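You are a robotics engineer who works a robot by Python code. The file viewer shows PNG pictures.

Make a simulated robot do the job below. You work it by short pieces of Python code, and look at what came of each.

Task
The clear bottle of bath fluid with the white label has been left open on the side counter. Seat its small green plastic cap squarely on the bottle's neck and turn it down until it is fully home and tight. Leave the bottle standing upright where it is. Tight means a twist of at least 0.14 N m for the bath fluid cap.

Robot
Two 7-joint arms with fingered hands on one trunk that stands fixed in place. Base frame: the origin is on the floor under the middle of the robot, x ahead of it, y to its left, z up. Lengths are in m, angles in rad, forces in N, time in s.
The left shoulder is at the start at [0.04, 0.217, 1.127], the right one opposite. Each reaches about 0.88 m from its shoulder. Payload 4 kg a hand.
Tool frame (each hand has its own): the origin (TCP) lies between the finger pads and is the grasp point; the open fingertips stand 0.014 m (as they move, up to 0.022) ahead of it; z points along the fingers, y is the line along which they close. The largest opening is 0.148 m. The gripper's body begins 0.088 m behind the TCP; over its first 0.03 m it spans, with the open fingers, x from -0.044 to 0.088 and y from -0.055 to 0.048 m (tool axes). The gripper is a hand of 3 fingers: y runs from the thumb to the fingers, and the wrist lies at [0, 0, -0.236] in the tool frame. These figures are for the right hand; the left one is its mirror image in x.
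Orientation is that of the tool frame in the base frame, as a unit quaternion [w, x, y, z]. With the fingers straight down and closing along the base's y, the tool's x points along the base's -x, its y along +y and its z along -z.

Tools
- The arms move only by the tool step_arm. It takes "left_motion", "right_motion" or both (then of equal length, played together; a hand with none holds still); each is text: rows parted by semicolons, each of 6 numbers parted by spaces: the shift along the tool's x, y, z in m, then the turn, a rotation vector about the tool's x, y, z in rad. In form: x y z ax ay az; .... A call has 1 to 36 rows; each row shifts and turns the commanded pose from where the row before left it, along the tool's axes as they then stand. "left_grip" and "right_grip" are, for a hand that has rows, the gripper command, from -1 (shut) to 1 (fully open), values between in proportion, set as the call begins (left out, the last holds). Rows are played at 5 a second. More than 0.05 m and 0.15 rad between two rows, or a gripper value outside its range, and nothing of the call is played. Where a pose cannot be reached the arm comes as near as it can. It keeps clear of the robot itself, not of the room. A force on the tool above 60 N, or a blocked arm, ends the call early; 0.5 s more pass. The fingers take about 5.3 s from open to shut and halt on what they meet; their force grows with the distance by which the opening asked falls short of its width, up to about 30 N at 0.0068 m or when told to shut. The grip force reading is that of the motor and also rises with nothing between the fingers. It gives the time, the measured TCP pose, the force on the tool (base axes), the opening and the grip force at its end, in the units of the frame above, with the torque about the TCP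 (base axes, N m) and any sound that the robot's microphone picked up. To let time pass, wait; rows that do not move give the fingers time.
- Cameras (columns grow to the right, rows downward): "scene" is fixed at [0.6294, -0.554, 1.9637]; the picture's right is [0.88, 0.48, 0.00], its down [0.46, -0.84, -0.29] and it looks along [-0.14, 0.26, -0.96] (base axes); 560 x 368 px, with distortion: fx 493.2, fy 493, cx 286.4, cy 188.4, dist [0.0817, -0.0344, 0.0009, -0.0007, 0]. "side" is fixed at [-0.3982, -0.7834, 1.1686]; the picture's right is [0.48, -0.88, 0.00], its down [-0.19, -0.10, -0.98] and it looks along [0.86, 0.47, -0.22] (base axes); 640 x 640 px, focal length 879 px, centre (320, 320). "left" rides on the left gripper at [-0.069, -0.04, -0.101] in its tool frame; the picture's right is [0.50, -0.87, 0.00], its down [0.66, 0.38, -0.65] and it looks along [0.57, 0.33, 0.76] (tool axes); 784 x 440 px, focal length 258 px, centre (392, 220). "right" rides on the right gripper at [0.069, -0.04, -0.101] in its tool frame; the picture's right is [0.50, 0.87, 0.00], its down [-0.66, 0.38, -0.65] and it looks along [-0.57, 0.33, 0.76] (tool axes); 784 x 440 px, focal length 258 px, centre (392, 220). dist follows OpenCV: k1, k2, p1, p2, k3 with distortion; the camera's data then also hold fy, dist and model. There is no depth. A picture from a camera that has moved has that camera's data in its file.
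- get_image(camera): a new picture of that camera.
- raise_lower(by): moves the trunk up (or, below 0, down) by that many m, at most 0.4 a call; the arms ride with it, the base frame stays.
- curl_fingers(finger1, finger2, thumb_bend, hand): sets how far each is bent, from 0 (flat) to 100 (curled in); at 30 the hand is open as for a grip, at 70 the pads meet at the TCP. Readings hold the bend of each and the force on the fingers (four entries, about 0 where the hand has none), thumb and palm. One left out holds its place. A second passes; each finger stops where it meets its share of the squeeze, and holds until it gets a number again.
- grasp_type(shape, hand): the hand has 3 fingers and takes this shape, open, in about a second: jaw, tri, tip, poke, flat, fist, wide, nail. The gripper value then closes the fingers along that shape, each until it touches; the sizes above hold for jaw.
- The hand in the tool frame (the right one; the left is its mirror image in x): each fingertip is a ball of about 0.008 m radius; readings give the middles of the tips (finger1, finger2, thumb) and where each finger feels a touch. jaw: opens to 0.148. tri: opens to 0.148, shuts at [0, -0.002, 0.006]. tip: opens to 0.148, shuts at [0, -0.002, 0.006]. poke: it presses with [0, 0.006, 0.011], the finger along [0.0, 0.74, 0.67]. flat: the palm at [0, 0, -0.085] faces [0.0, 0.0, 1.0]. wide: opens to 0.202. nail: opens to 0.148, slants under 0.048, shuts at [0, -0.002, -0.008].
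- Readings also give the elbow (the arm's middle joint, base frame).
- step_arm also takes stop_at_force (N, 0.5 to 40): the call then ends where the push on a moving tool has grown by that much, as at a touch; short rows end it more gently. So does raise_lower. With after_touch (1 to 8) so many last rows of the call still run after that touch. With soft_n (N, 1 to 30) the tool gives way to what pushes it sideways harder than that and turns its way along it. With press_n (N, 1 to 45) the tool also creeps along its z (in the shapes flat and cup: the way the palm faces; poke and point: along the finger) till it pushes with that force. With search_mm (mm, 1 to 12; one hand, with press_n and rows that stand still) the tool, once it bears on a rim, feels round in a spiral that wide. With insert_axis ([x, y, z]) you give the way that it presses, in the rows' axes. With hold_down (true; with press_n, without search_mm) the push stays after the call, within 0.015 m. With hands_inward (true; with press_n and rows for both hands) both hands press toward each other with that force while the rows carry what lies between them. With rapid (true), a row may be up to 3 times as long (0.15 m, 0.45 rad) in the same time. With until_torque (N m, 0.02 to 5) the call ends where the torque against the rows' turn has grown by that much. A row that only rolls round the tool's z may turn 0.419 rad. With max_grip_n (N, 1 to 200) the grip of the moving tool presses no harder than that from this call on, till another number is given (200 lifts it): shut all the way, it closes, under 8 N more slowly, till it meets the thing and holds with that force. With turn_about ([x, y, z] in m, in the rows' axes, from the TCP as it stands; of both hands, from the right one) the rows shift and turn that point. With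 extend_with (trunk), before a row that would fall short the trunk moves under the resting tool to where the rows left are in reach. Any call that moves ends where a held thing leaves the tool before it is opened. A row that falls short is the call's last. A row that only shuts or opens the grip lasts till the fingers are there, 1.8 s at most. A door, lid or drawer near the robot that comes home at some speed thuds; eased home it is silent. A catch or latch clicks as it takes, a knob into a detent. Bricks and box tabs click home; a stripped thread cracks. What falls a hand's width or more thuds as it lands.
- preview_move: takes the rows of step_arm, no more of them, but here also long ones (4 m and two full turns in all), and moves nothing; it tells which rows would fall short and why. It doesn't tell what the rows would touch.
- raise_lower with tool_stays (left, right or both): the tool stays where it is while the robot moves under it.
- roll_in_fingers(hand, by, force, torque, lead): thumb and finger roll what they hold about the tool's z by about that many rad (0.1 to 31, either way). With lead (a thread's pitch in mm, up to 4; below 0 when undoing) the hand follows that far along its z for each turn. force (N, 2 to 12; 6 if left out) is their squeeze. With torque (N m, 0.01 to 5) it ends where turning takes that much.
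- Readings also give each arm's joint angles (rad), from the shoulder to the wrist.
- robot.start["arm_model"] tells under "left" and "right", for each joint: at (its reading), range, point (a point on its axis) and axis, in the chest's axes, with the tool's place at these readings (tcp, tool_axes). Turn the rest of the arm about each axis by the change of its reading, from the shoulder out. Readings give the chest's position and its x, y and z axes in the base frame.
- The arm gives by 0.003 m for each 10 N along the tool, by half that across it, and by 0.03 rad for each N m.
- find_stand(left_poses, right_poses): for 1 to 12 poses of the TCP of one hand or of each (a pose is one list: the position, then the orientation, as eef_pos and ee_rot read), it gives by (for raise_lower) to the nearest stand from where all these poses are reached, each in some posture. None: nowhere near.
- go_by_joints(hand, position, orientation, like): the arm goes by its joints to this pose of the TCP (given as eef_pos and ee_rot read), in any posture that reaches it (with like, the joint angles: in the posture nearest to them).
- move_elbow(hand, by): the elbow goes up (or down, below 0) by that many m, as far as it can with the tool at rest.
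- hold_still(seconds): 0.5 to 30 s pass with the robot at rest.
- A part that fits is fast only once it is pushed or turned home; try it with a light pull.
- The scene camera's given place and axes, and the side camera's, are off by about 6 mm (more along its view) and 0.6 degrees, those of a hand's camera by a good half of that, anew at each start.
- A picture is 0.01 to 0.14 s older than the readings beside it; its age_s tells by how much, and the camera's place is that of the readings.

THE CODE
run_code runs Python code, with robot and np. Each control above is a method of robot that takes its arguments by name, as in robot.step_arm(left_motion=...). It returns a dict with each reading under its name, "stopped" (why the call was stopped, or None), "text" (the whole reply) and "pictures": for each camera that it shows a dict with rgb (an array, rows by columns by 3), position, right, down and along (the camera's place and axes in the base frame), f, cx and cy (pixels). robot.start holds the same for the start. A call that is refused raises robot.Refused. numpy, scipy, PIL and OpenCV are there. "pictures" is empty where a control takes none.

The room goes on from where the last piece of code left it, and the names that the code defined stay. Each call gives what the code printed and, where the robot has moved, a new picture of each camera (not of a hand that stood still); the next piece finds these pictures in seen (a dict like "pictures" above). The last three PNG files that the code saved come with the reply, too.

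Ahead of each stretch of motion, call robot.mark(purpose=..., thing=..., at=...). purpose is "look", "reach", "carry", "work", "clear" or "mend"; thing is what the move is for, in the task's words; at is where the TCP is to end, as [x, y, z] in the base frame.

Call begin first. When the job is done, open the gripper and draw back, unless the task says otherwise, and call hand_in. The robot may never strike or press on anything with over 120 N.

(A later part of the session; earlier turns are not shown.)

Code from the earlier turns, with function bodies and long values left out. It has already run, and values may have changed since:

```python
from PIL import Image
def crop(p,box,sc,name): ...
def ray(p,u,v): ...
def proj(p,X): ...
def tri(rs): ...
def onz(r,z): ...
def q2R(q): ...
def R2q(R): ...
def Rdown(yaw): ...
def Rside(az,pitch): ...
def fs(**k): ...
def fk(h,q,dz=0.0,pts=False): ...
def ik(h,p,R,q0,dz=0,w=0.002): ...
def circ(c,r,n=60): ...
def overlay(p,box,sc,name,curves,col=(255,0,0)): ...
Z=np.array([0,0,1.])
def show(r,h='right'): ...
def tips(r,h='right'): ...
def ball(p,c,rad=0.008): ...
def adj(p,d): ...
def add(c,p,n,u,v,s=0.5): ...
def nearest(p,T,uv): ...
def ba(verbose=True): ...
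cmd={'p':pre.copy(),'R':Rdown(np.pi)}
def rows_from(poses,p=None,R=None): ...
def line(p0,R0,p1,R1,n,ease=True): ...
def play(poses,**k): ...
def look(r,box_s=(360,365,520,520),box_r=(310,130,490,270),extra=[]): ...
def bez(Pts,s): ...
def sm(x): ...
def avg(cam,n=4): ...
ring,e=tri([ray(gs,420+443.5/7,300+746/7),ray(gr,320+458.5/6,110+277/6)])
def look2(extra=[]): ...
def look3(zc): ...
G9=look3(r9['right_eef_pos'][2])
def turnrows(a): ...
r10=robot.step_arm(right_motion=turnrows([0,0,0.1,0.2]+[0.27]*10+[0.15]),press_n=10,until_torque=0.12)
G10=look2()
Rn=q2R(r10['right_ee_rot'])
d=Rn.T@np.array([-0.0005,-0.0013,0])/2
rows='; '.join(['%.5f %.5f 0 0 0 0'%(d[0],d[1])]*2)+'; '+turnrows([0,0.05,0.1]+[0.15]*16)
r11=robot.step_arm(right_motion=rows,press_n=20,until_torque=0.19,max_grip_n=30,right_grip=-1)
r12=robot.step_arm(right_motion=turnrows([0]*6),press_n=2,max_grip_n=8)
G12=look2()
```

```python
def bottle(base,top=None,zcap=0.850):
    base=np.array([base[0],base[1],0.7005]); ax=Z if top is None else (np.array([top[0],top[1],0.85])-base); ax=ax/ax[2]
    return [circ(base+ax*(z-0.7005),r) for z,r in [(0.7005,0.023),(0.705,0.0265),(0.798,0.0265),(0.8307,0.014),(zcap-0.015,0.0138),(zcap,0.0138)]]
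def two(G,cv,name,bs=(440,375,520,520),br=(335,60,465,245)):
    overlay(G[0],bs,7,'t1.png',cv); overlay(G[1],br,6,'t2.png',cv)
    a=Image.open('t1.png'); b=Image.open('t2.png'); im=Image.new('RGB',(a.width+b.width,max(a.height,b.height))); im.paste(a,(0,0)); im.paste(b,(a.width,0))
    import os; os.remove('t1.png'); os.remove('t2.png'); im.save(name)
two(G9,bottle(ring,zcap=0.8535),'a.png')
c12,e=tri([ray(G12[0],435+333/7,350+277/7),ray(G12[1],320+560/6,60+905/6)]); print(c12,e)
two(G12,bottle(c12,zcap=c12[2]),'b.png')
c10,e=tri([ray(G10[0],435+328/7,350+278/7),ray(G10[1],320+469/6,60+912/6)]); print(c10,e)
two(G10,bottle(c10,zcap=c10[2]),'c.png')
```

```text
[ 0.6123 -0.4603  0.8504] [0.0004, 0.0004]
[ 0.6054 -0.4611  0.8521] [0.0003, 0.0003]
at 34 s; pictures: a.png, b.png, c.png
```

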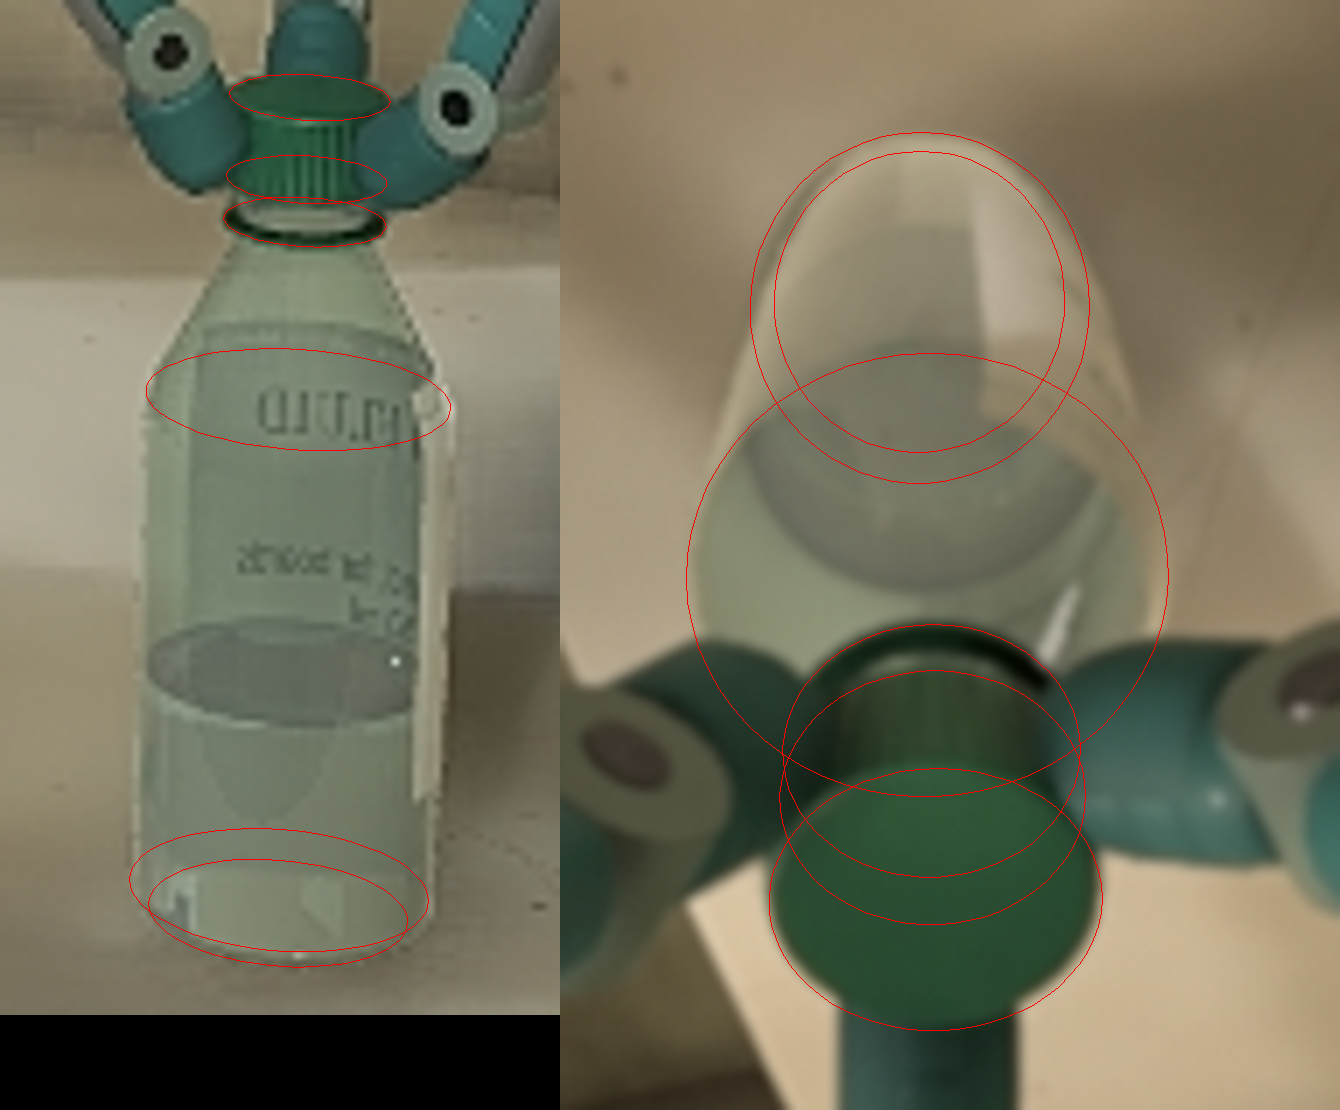

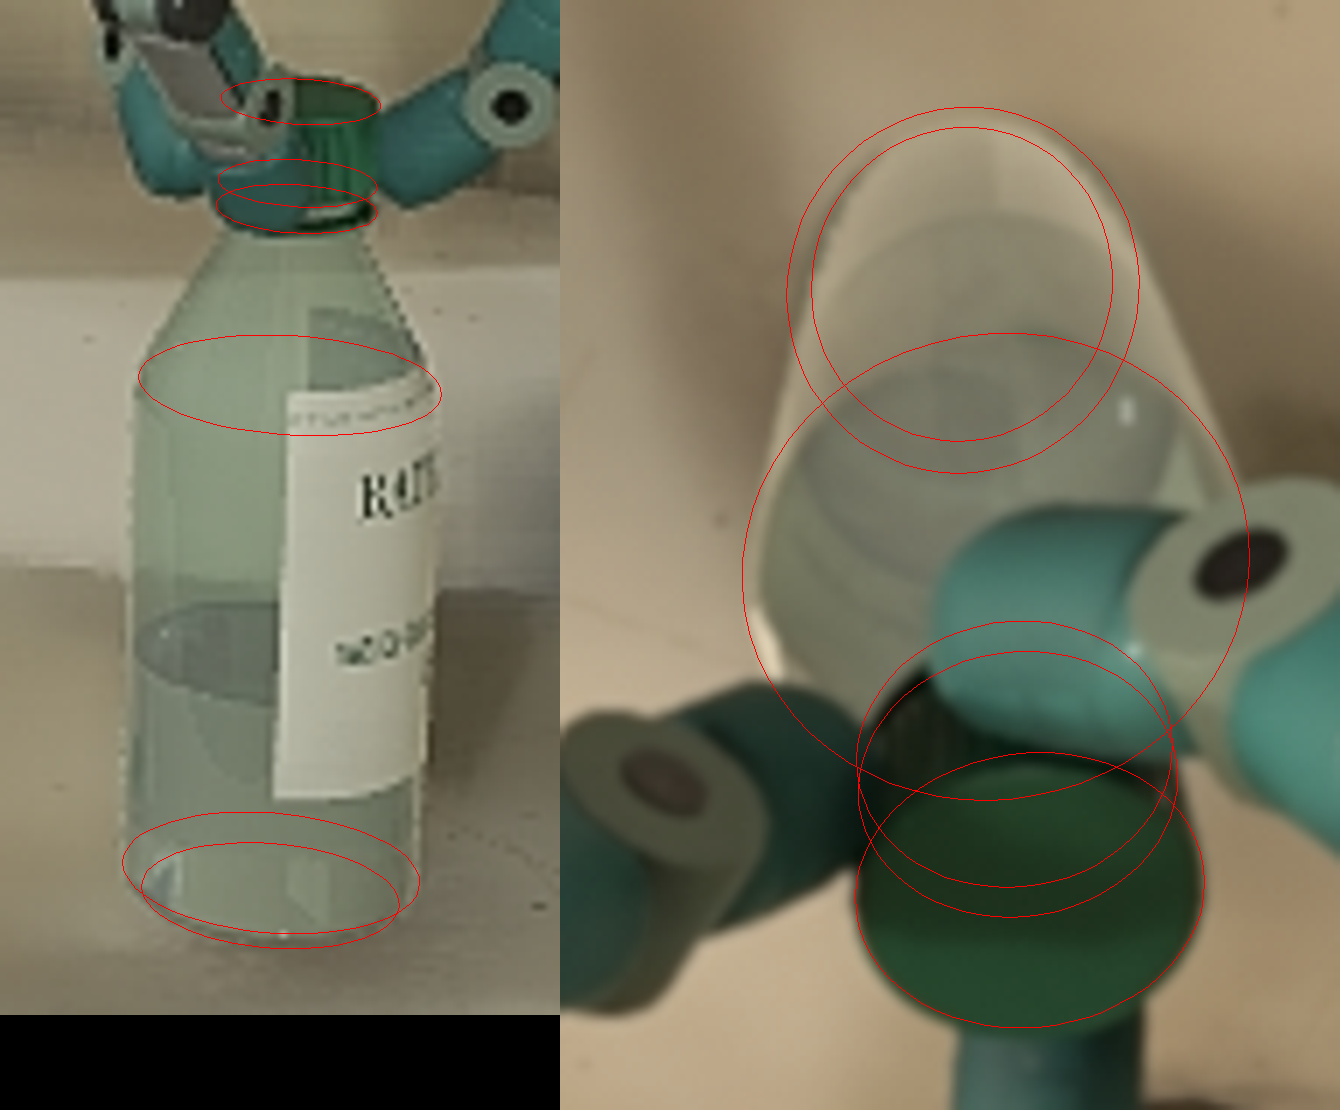

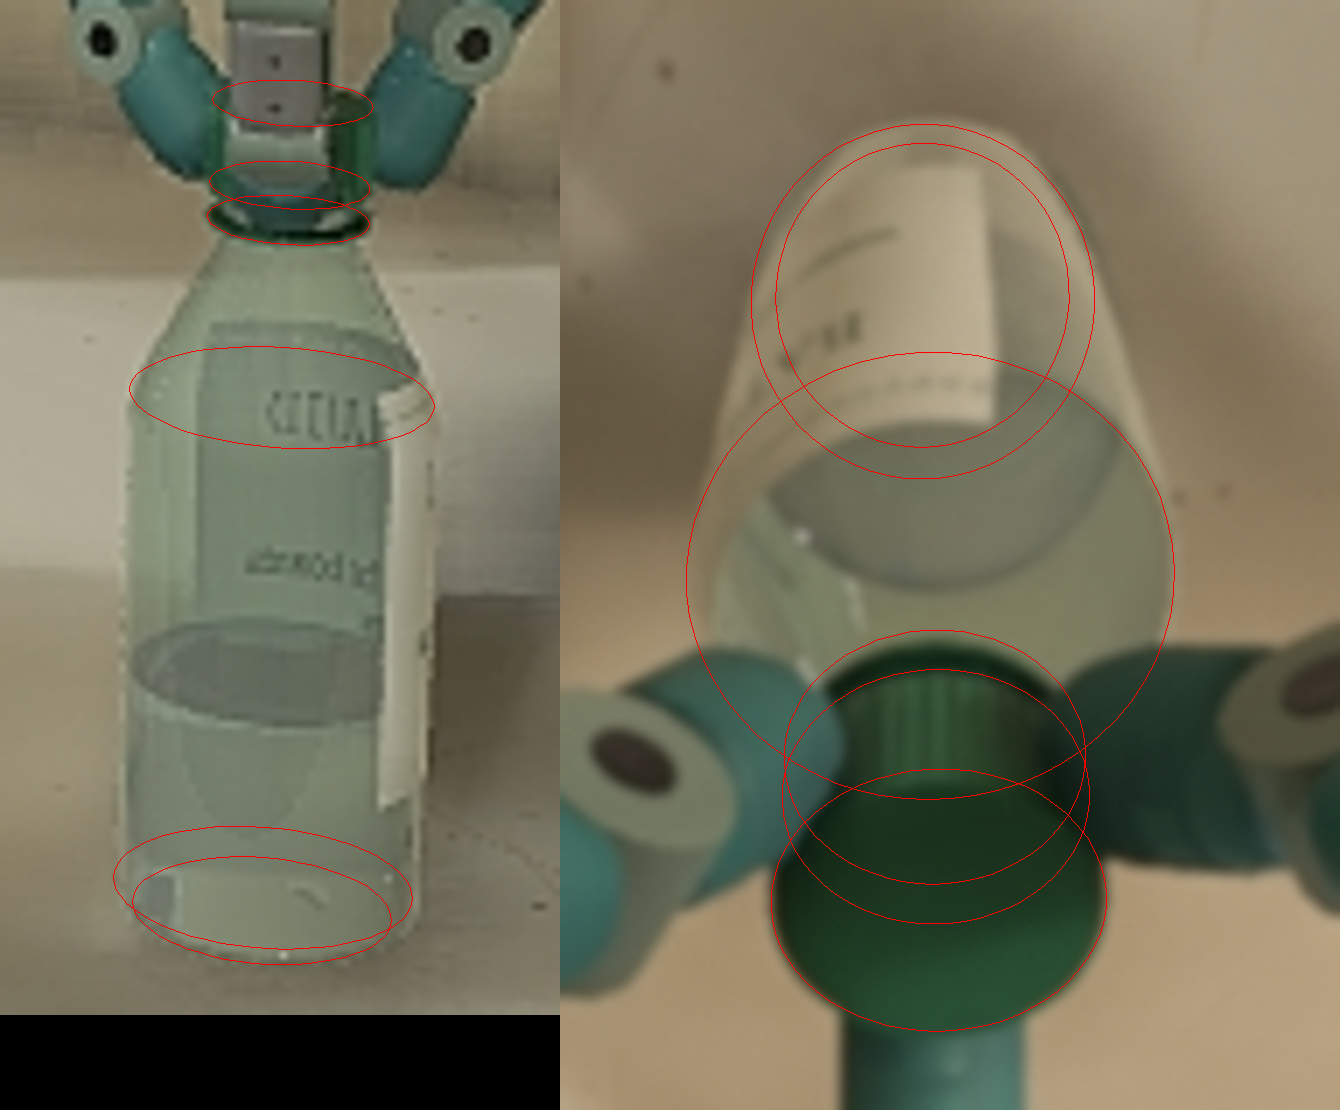

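```python
def yaw_of(r):
    R=q2R(r['right_ee_rot']); return np.arctan2(-R[1,0],-R[0,0])
def lat(r):
    t=np.array(r['right_fingertips']); a=np.radians([30,150,-90])
    return np.round(1000*(-t[:,0]*np.sin(a)+t[:,1]*np.cos(a)),1), np.round(1000*(t[:,0]*np.cos(a)+t[:,1]*np.sin(a)),1)
y=yaw_of(r12); cmd['R']=Rdown(y); cmd['p']=np.array([0.6052,-0.4643,0.8453])
off=np.array([0.0047,0.0052,0]); c0=cmd['p']+cmd['R']@off
n=9; ps_=[]
for i in range(1,n+1):
    k=i/n; R=Rdown(y+1.3*k); c=c0+np.array([-0.0065,-0.0037,0])*k+Z*(0.0015 if i<n else 0.0004)
    ps_.append((c-R@off,R))
robot.mark(purpose='mend',thing='bottle of bath fluid',at=[float(v) for v in ps_[-1][0]])
r13=play(ps_); show(r13); print(lat(r13), r13.get('right_touch'))
G13=look2()
```

```text
t 36.4 stopped None
  eef_pos [0.6066, -0.4725, 0.8454]
  ee_rot [0.0, 0.245, 0.97, 0.003]
  force [0.3, -1.0, 2.9]
  ft_torque [-0.04, -0.08, -0.02]
  opening 0.0223
  grasp_force 8.2
  bend [65.0, 65.0, 65.0]
  finger forces [7.1, 9.0, 0.0, 0.0, 3.4, 0.1]
  fingertips [[0.0221, -0.0025, 0.004], [-0.0124, 0.0157, 0.0053], [-0.0003, -0.0151, 0.0048]]
  joint angles [1.548, 0.766, -1.709, 0.794, -2.004, 1.735, 1.557]
(array([-13.2,  -7.4,  -0.3]), array([17.9, 18.6, 15.1])) [[0.0179, -0.0001, 0.0038], [-0.0082, 0.0134, 0.0049], [0.0008, -0.0089, 0.0036]]
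at 36 s; pictures: scene, right, side, b.png, a.png
```

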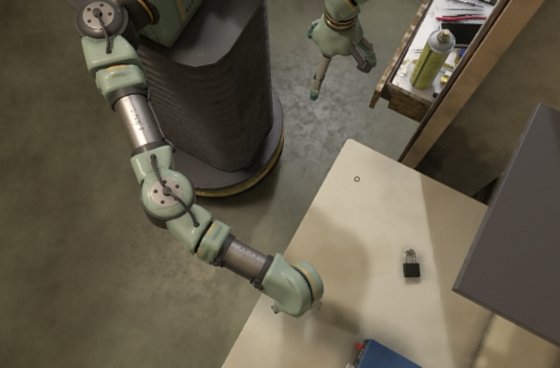

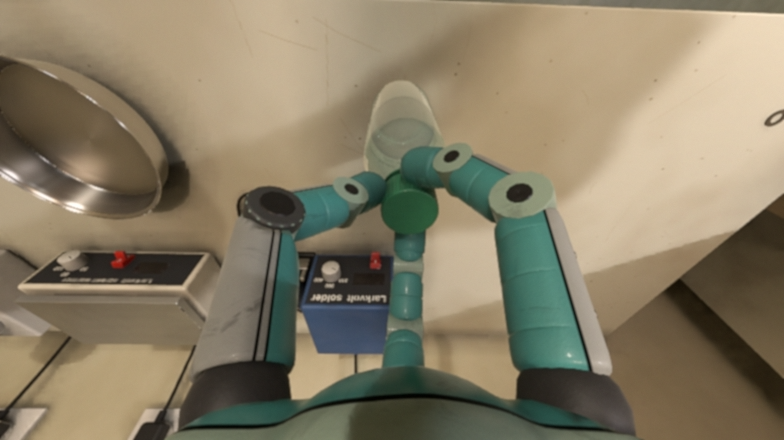

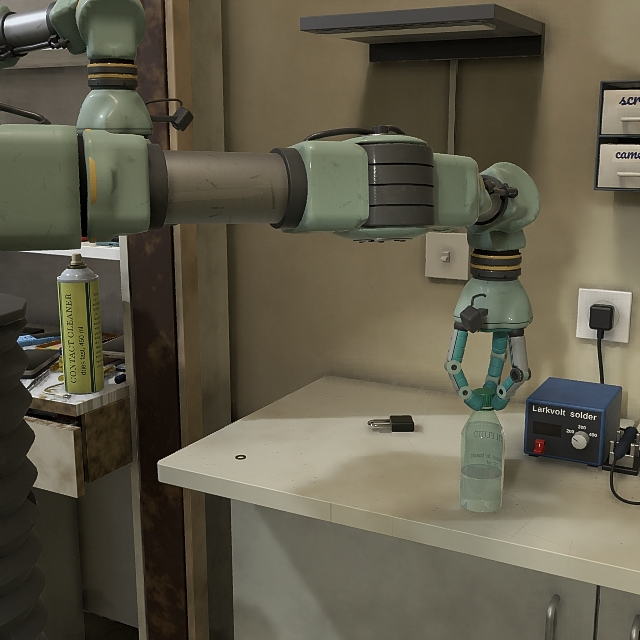

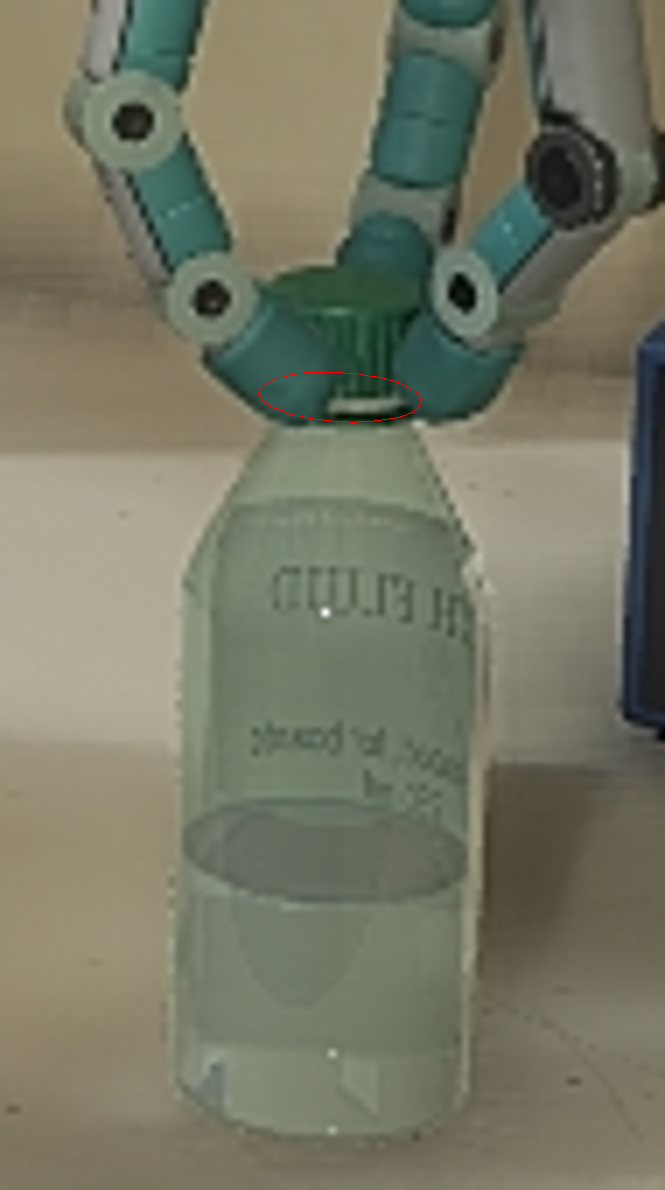

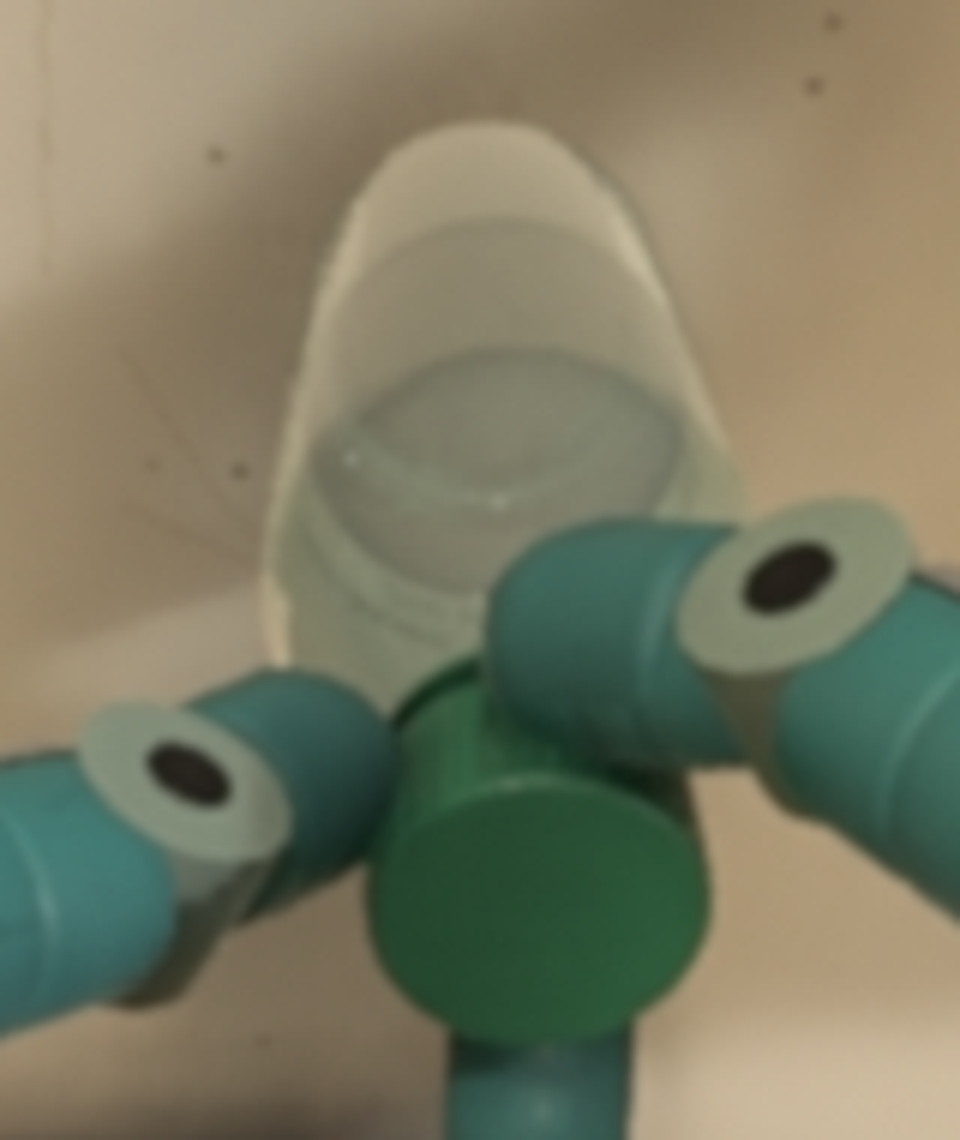

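```python
c13,e=tri([ray(G13[0],435+349/7,350+290/7),ray(G13[1],320+539/6,60+915/6)]); print(c13,e)
y=y+1.3; off=np.array([0.003,0.0035,0]); pc=cmd['p']+cmd['R']@off; print(pc)
p0=cmd['p'].copy()
ps_=[(p0+(pc-p0)*k+Z*dz,Rdown(y)) for k,dz in [(0.4,0.0005),(0.8,0.001),(1,0.0015),(1,0.003)]]
for a in np.cumsum([0.12,0.25,0.38,0.38,0.38,0.38,0.3,0.16]): ps_.append((pc+Z*0.003,Rdown(y+a)))
print(robot.preview_move(right_motion=rows_from(ps_))['text'])
robot.mark(purpose='reach',thing='green cap',at=[float(v) for v in ps_[-1][0]])
r14=play(ps_,right_grip=-0.35); y=y+a; show(r14); print(lat(r14))
G14=look2()
```

```text
[ 0.6044 -0.4655  0.8507] [0.0, 0.0]
[ 0.6055 -0.4669  0.8457]
every row is in reach
right fingertips at the last pose, as now bent (base frame): [[0.613, -0.488, 0.843], [0.587, -0.46, 0.842], [0.62, -0.463, 0.843]]
t 39.4 stopped None
  eef_pos [0.6057, -0.4675, 0.8472]
  ee_rot [0.0, 0.8, -0.6, 0.0]
  force [0.7, -0.7, -0.8]
  ft_torque [-0.02, 0.02, 0.01]
  opening 0.0481
  grasp_force 0.0
  bend [57.0, 57.0, 57.0]
  finger forces [0.1, 0.0, 0.1, 0.1, 0.0, 0.0]
  fingertips [[0.0286, 0.016, 0.0055], [-0.0267, 0.0168, 0.0062], [-0.0004, -0.0315, 0.0061]]
  joint angles [1.613, 0.759, -1.866, 0.822, -1.873, 1.67, -0.745]
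(array([-0.4, -1.2, -0.4]), array([32.8, 31.5, 31.5]))
at 39 s; pictures: scene, right, side, b.png, a.png
```

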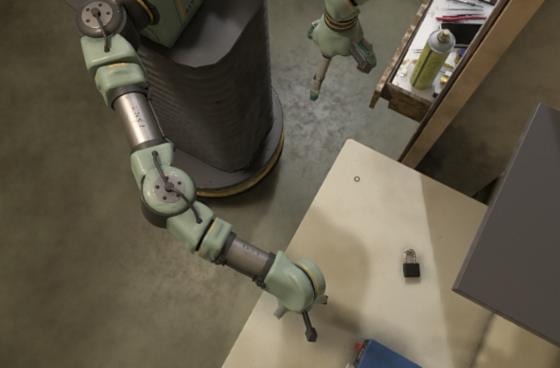

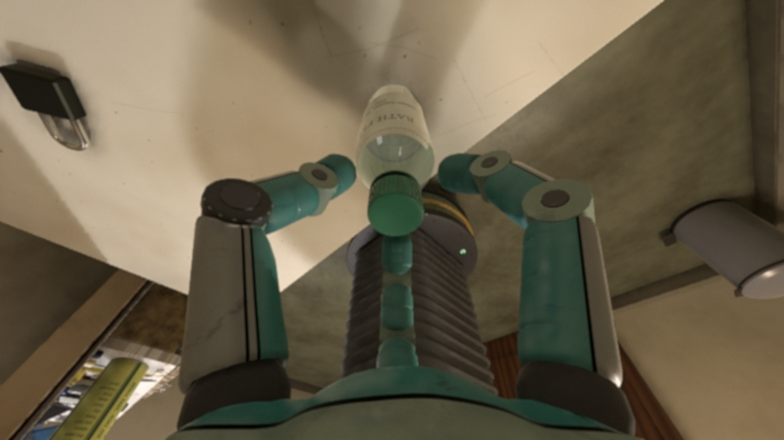

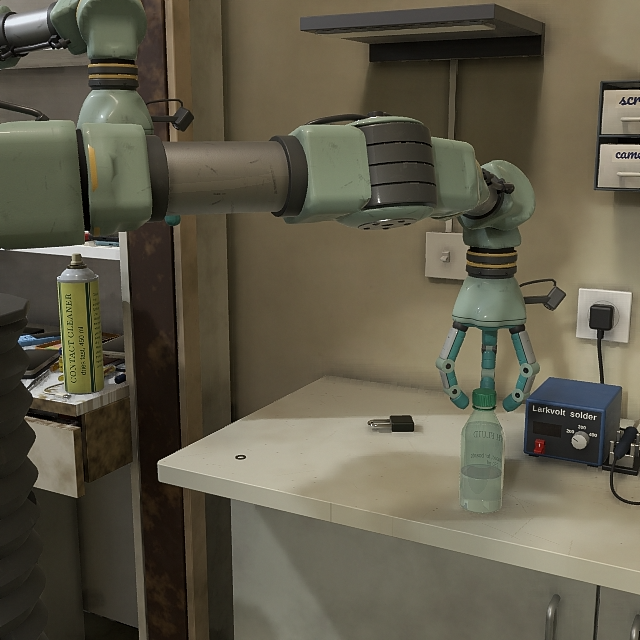

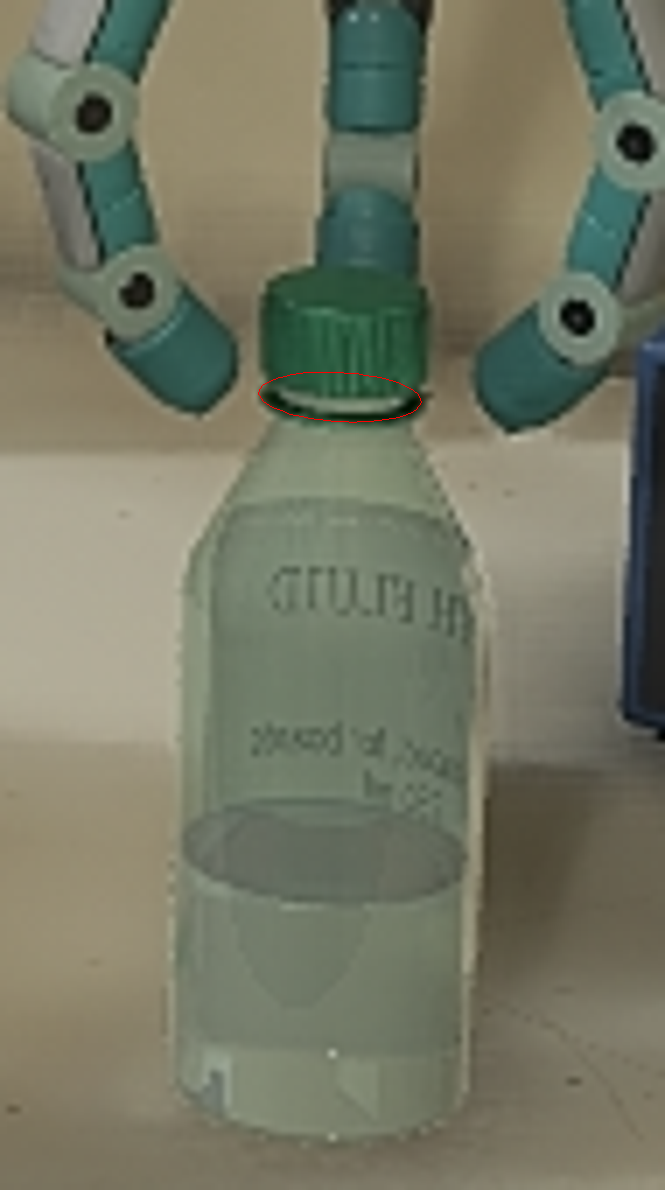

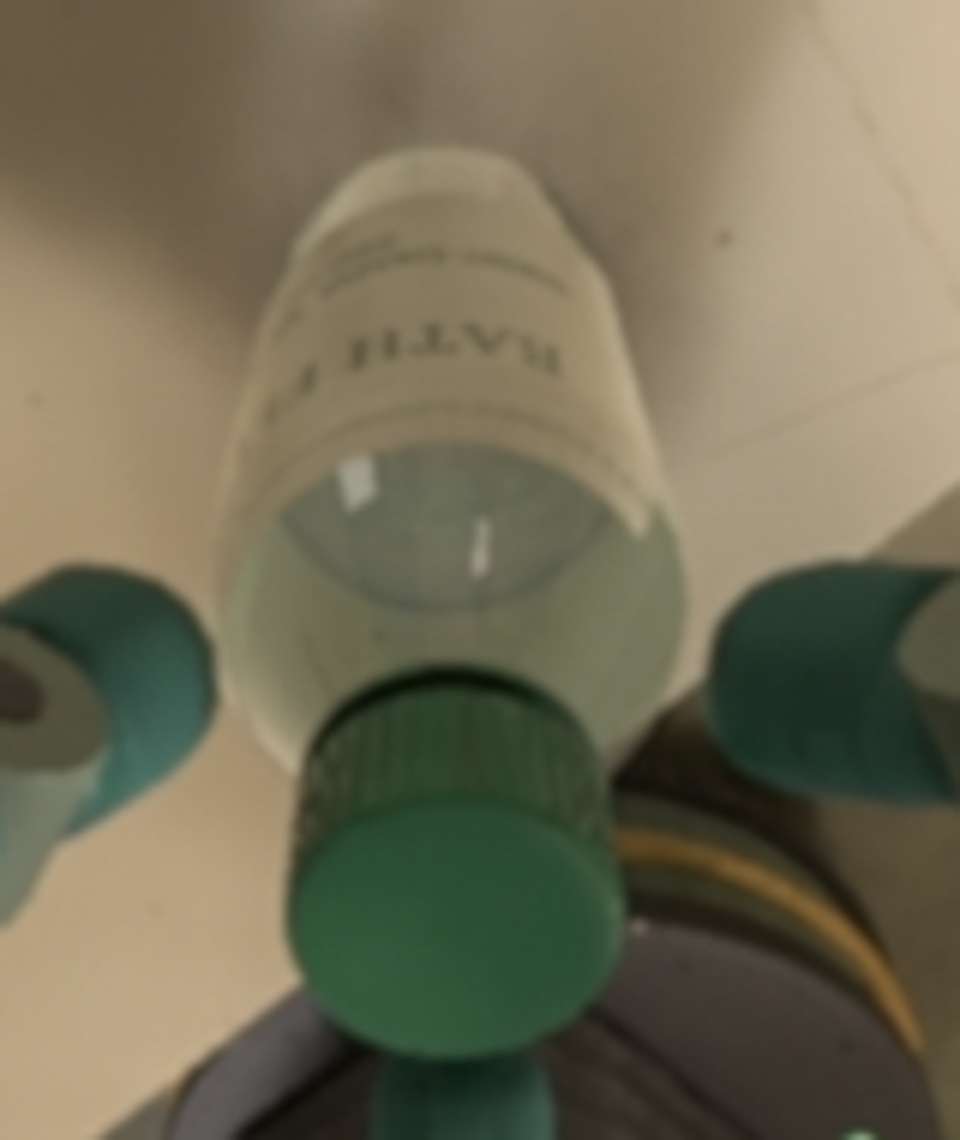

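```python
gs,gr=G14
c14,e=tri([ray(gs,435+347/7,350+289/7),ray(gr,320+455/6,60+936/6)]); print(c14,e)
def gripc(gr): return onz(ray(gr,320+462/6,110+602/6),gr['position'][2]-(0.9881-0.8873))
print(gripc(gr), c14-gripc(gr))
overlay(gs,(455,375,515,420),18,'b.png',[circ(c14,0.0139),circ(c14-Z*0.015,0.0139),circ([c14[0],c14[1],0.8307],0.014)])
overlay(gr,(350,155,445,245),10,'a.png',[circ(c14,0.0137),circ(c14-Z*0.015,0.0137),circ([c14[0],c14[1],0.8307],0.0137)])
```

```text
[ 0.6047 -0.4649  0.8508] [0.0001, 0.0001]
[ 0.6058 -0.4668  0.849 ] [-0.0012  0.0019  0.0017]
at 39 s; pictures: b.png, a.png
```

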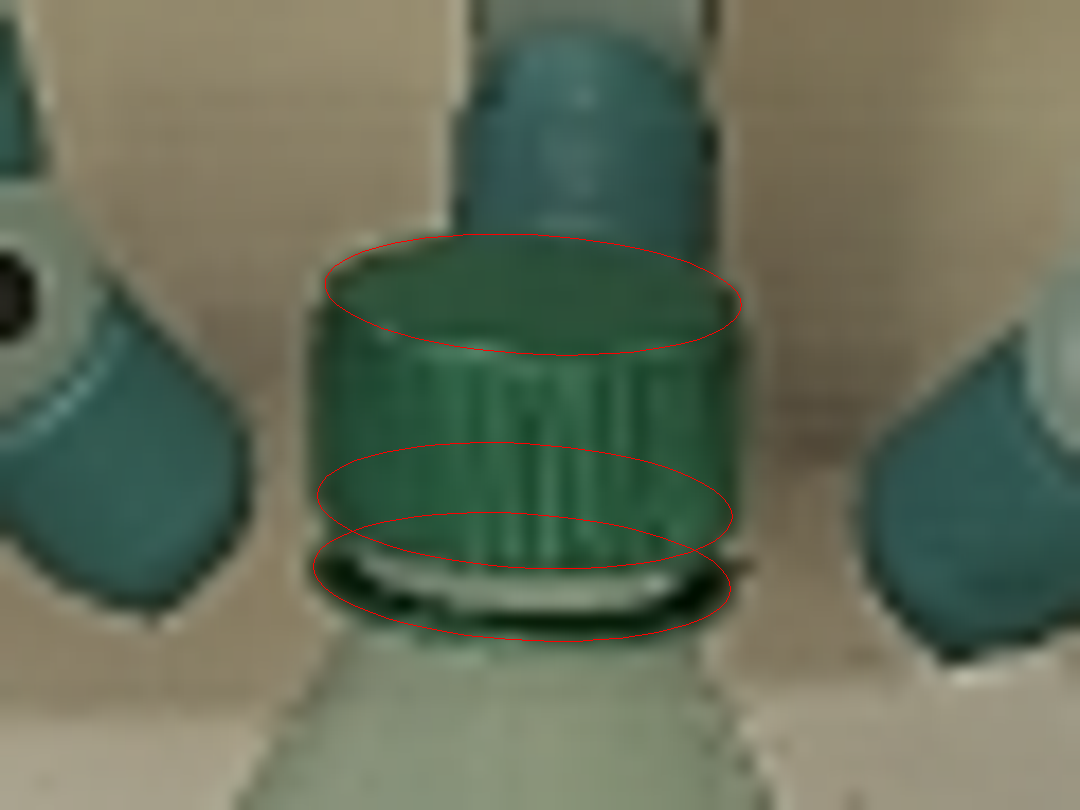

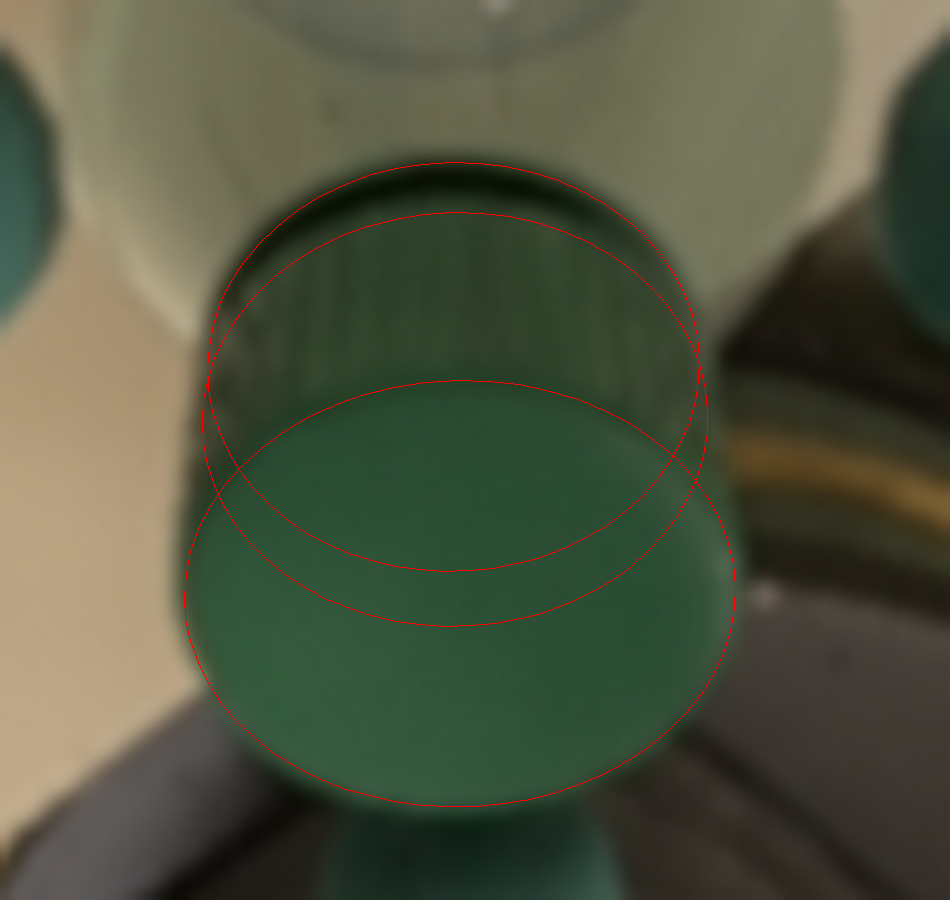

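```python
p=cmd['p']+[-0.0012,0.0019,0.001]
r15=play([(p,cmd['R'])]*6,right_grip=-0.78,max_grip_n=20); show(r15); print(lat(r15))
def brief(r): print(r['time_s'],r['stopped'],'yaw %.3f'%yaw_of(r),r['right_eef_pos'],'F',r['right_force'],'T',r['right_ft_torque'],'g',r['right_grasp_force'],r['right_finger forces'],lat(r),[k+':'+str(r[k]) for k in r if 'sound' in k or 'heard' in k])
if r15['right_grasp_force']>8:
    robot.mark(purpose='work',thing='green cap',at=[0.6045,-0.465,0.847])
    r16=robot.step_arm(right_motion=turnrows([0,0,0,0,0.04]+[0.07]*6),press_n=15,until_torque=0.17); brief(r16)
G16=look2()
```

```text
t 41.6 stopped None
  eef_pos [0.6034, -0.4671, 0.8476]
  ee_rot [0.0, 0.798, -0.602, -0.001]
  force [-0.6, 0.0, -0.4]
  ft_torque [0.01, 0.01, 0.01]
  opening 0.0239
  grasp_force 20.1
  bend [64.0, 64.0, 64.0]
  finger forces [17.4, 18.1, 0.0, 0.0, 19.5, 0.0]
  fingertips [[0.0169, 0.0102, 0.0047], [-0.0161, 0.0098, 0.0057], [-0.0007, -0.0183, 0.0049]]
  joint angles [1.616, 0.768, -1.866, 0.843, -1.876, 1.67, -0.731]
(array([ 0.4, -0.4, -0.7]), array([19.7, 18.8, 18.3]))
44.3 None yaw 1.397 [0.6064, -0.4649, 0.8451] F [1.5, 0.0, 13.7] T [-0.08, -0.09, 0.1] g 19.8 [19.5, 19.2, 0.0, 0.0, 23.5, 0.1] (array([-1.2, -0.8,  0.5]), array([19.1, 18.7, 19.2])) []
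at 44 s; pictures: scene, right, side, b.png, a.png
```

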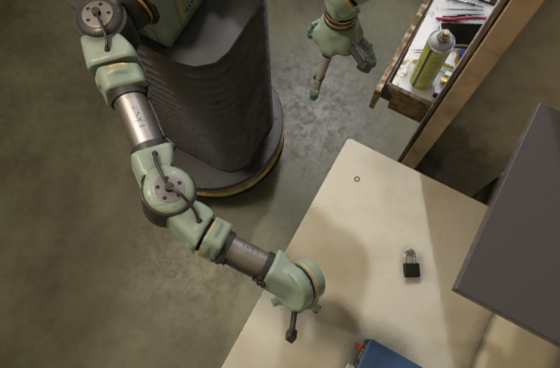

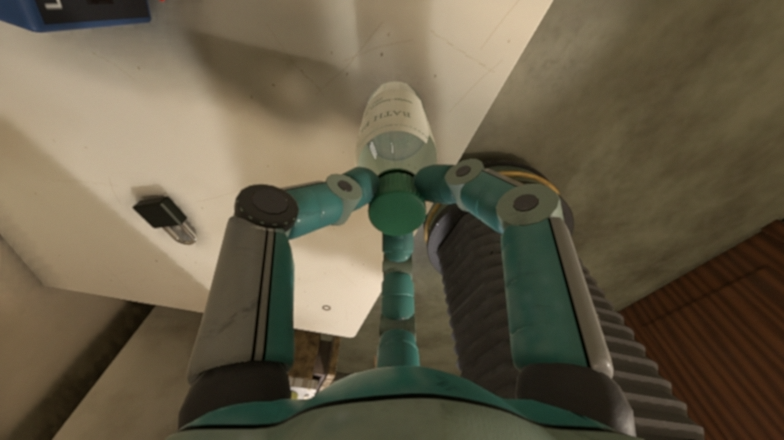

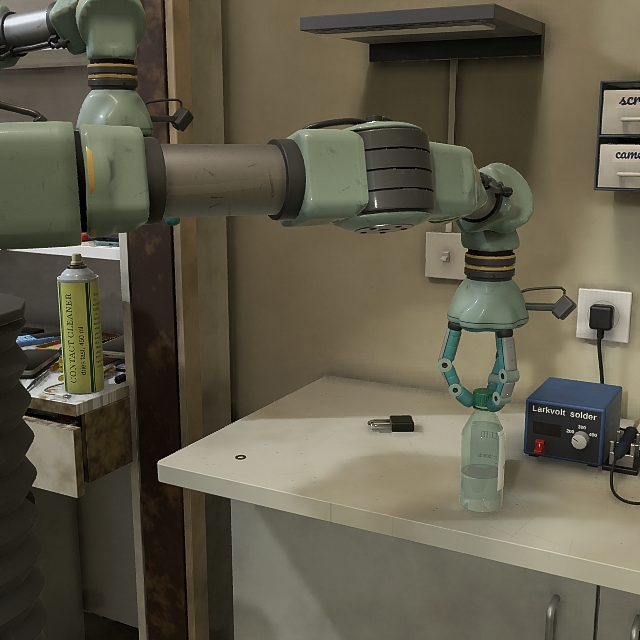

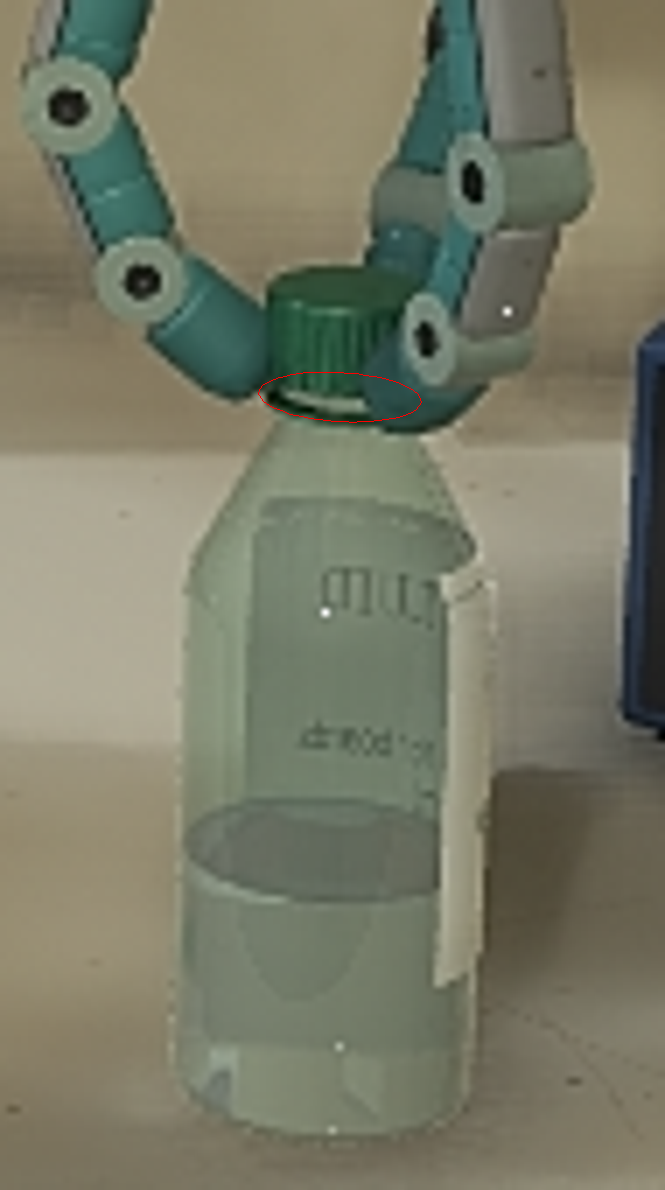

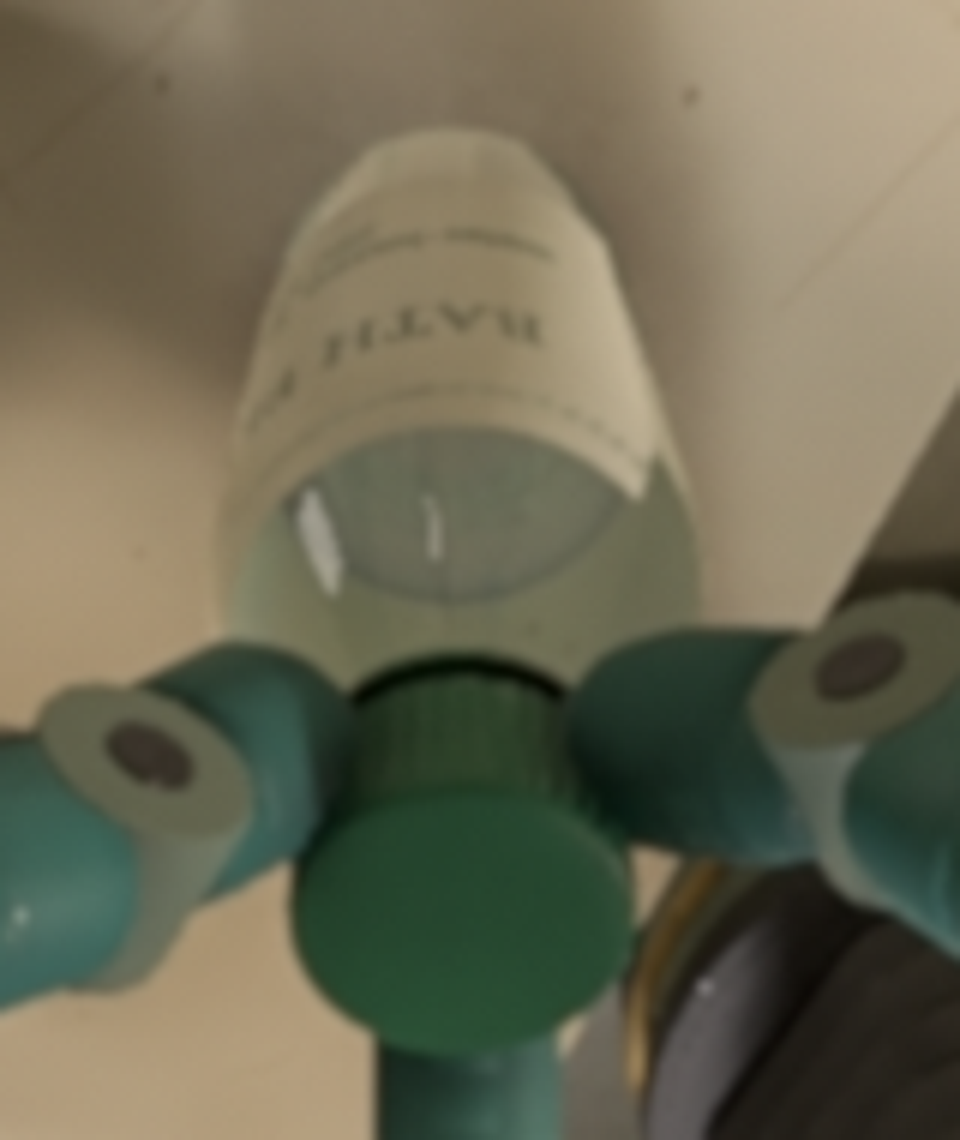

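```python
print(r16['right_fingertips'])
r17=robot.step_arm(right_motion=turnrows([0]*5),press_n=26); brief(r17); print(r17['right_fingertips'],{k:r17[k] for k in r17 if 'mean' in k})
G17=look2()
```

```text
[[0.0171, 0.0085, 0.0054], [-0.0158, 0.01, 0.0038], [0.0005, -0.0192, 0.0055]]
45.5 None yaw 1.395 [0.6064, -0.4642, 0.8439] F [0.6, -0.7, 25.7] T [-0.05, -0.01, 0.01] g 20.0 [22.8, 20.7, 0.1, 0.1, 23.3, 0.0] (array([-0.9, -2.3, -0.2]), array([19.1, 18.4, 18.1])) []
[[0.017, 0.0088, 0.0043], [-0.0148, 0.0112, 0.0039], [-0.0002, -0.0181, 0.0053]] {'left_mean force': [-0.02, -0.05, -0.1], 'right_mean force': [0.41, -0.61, 21.69]}
at 46 s; pictures: scene, side, b.png, a.png
```

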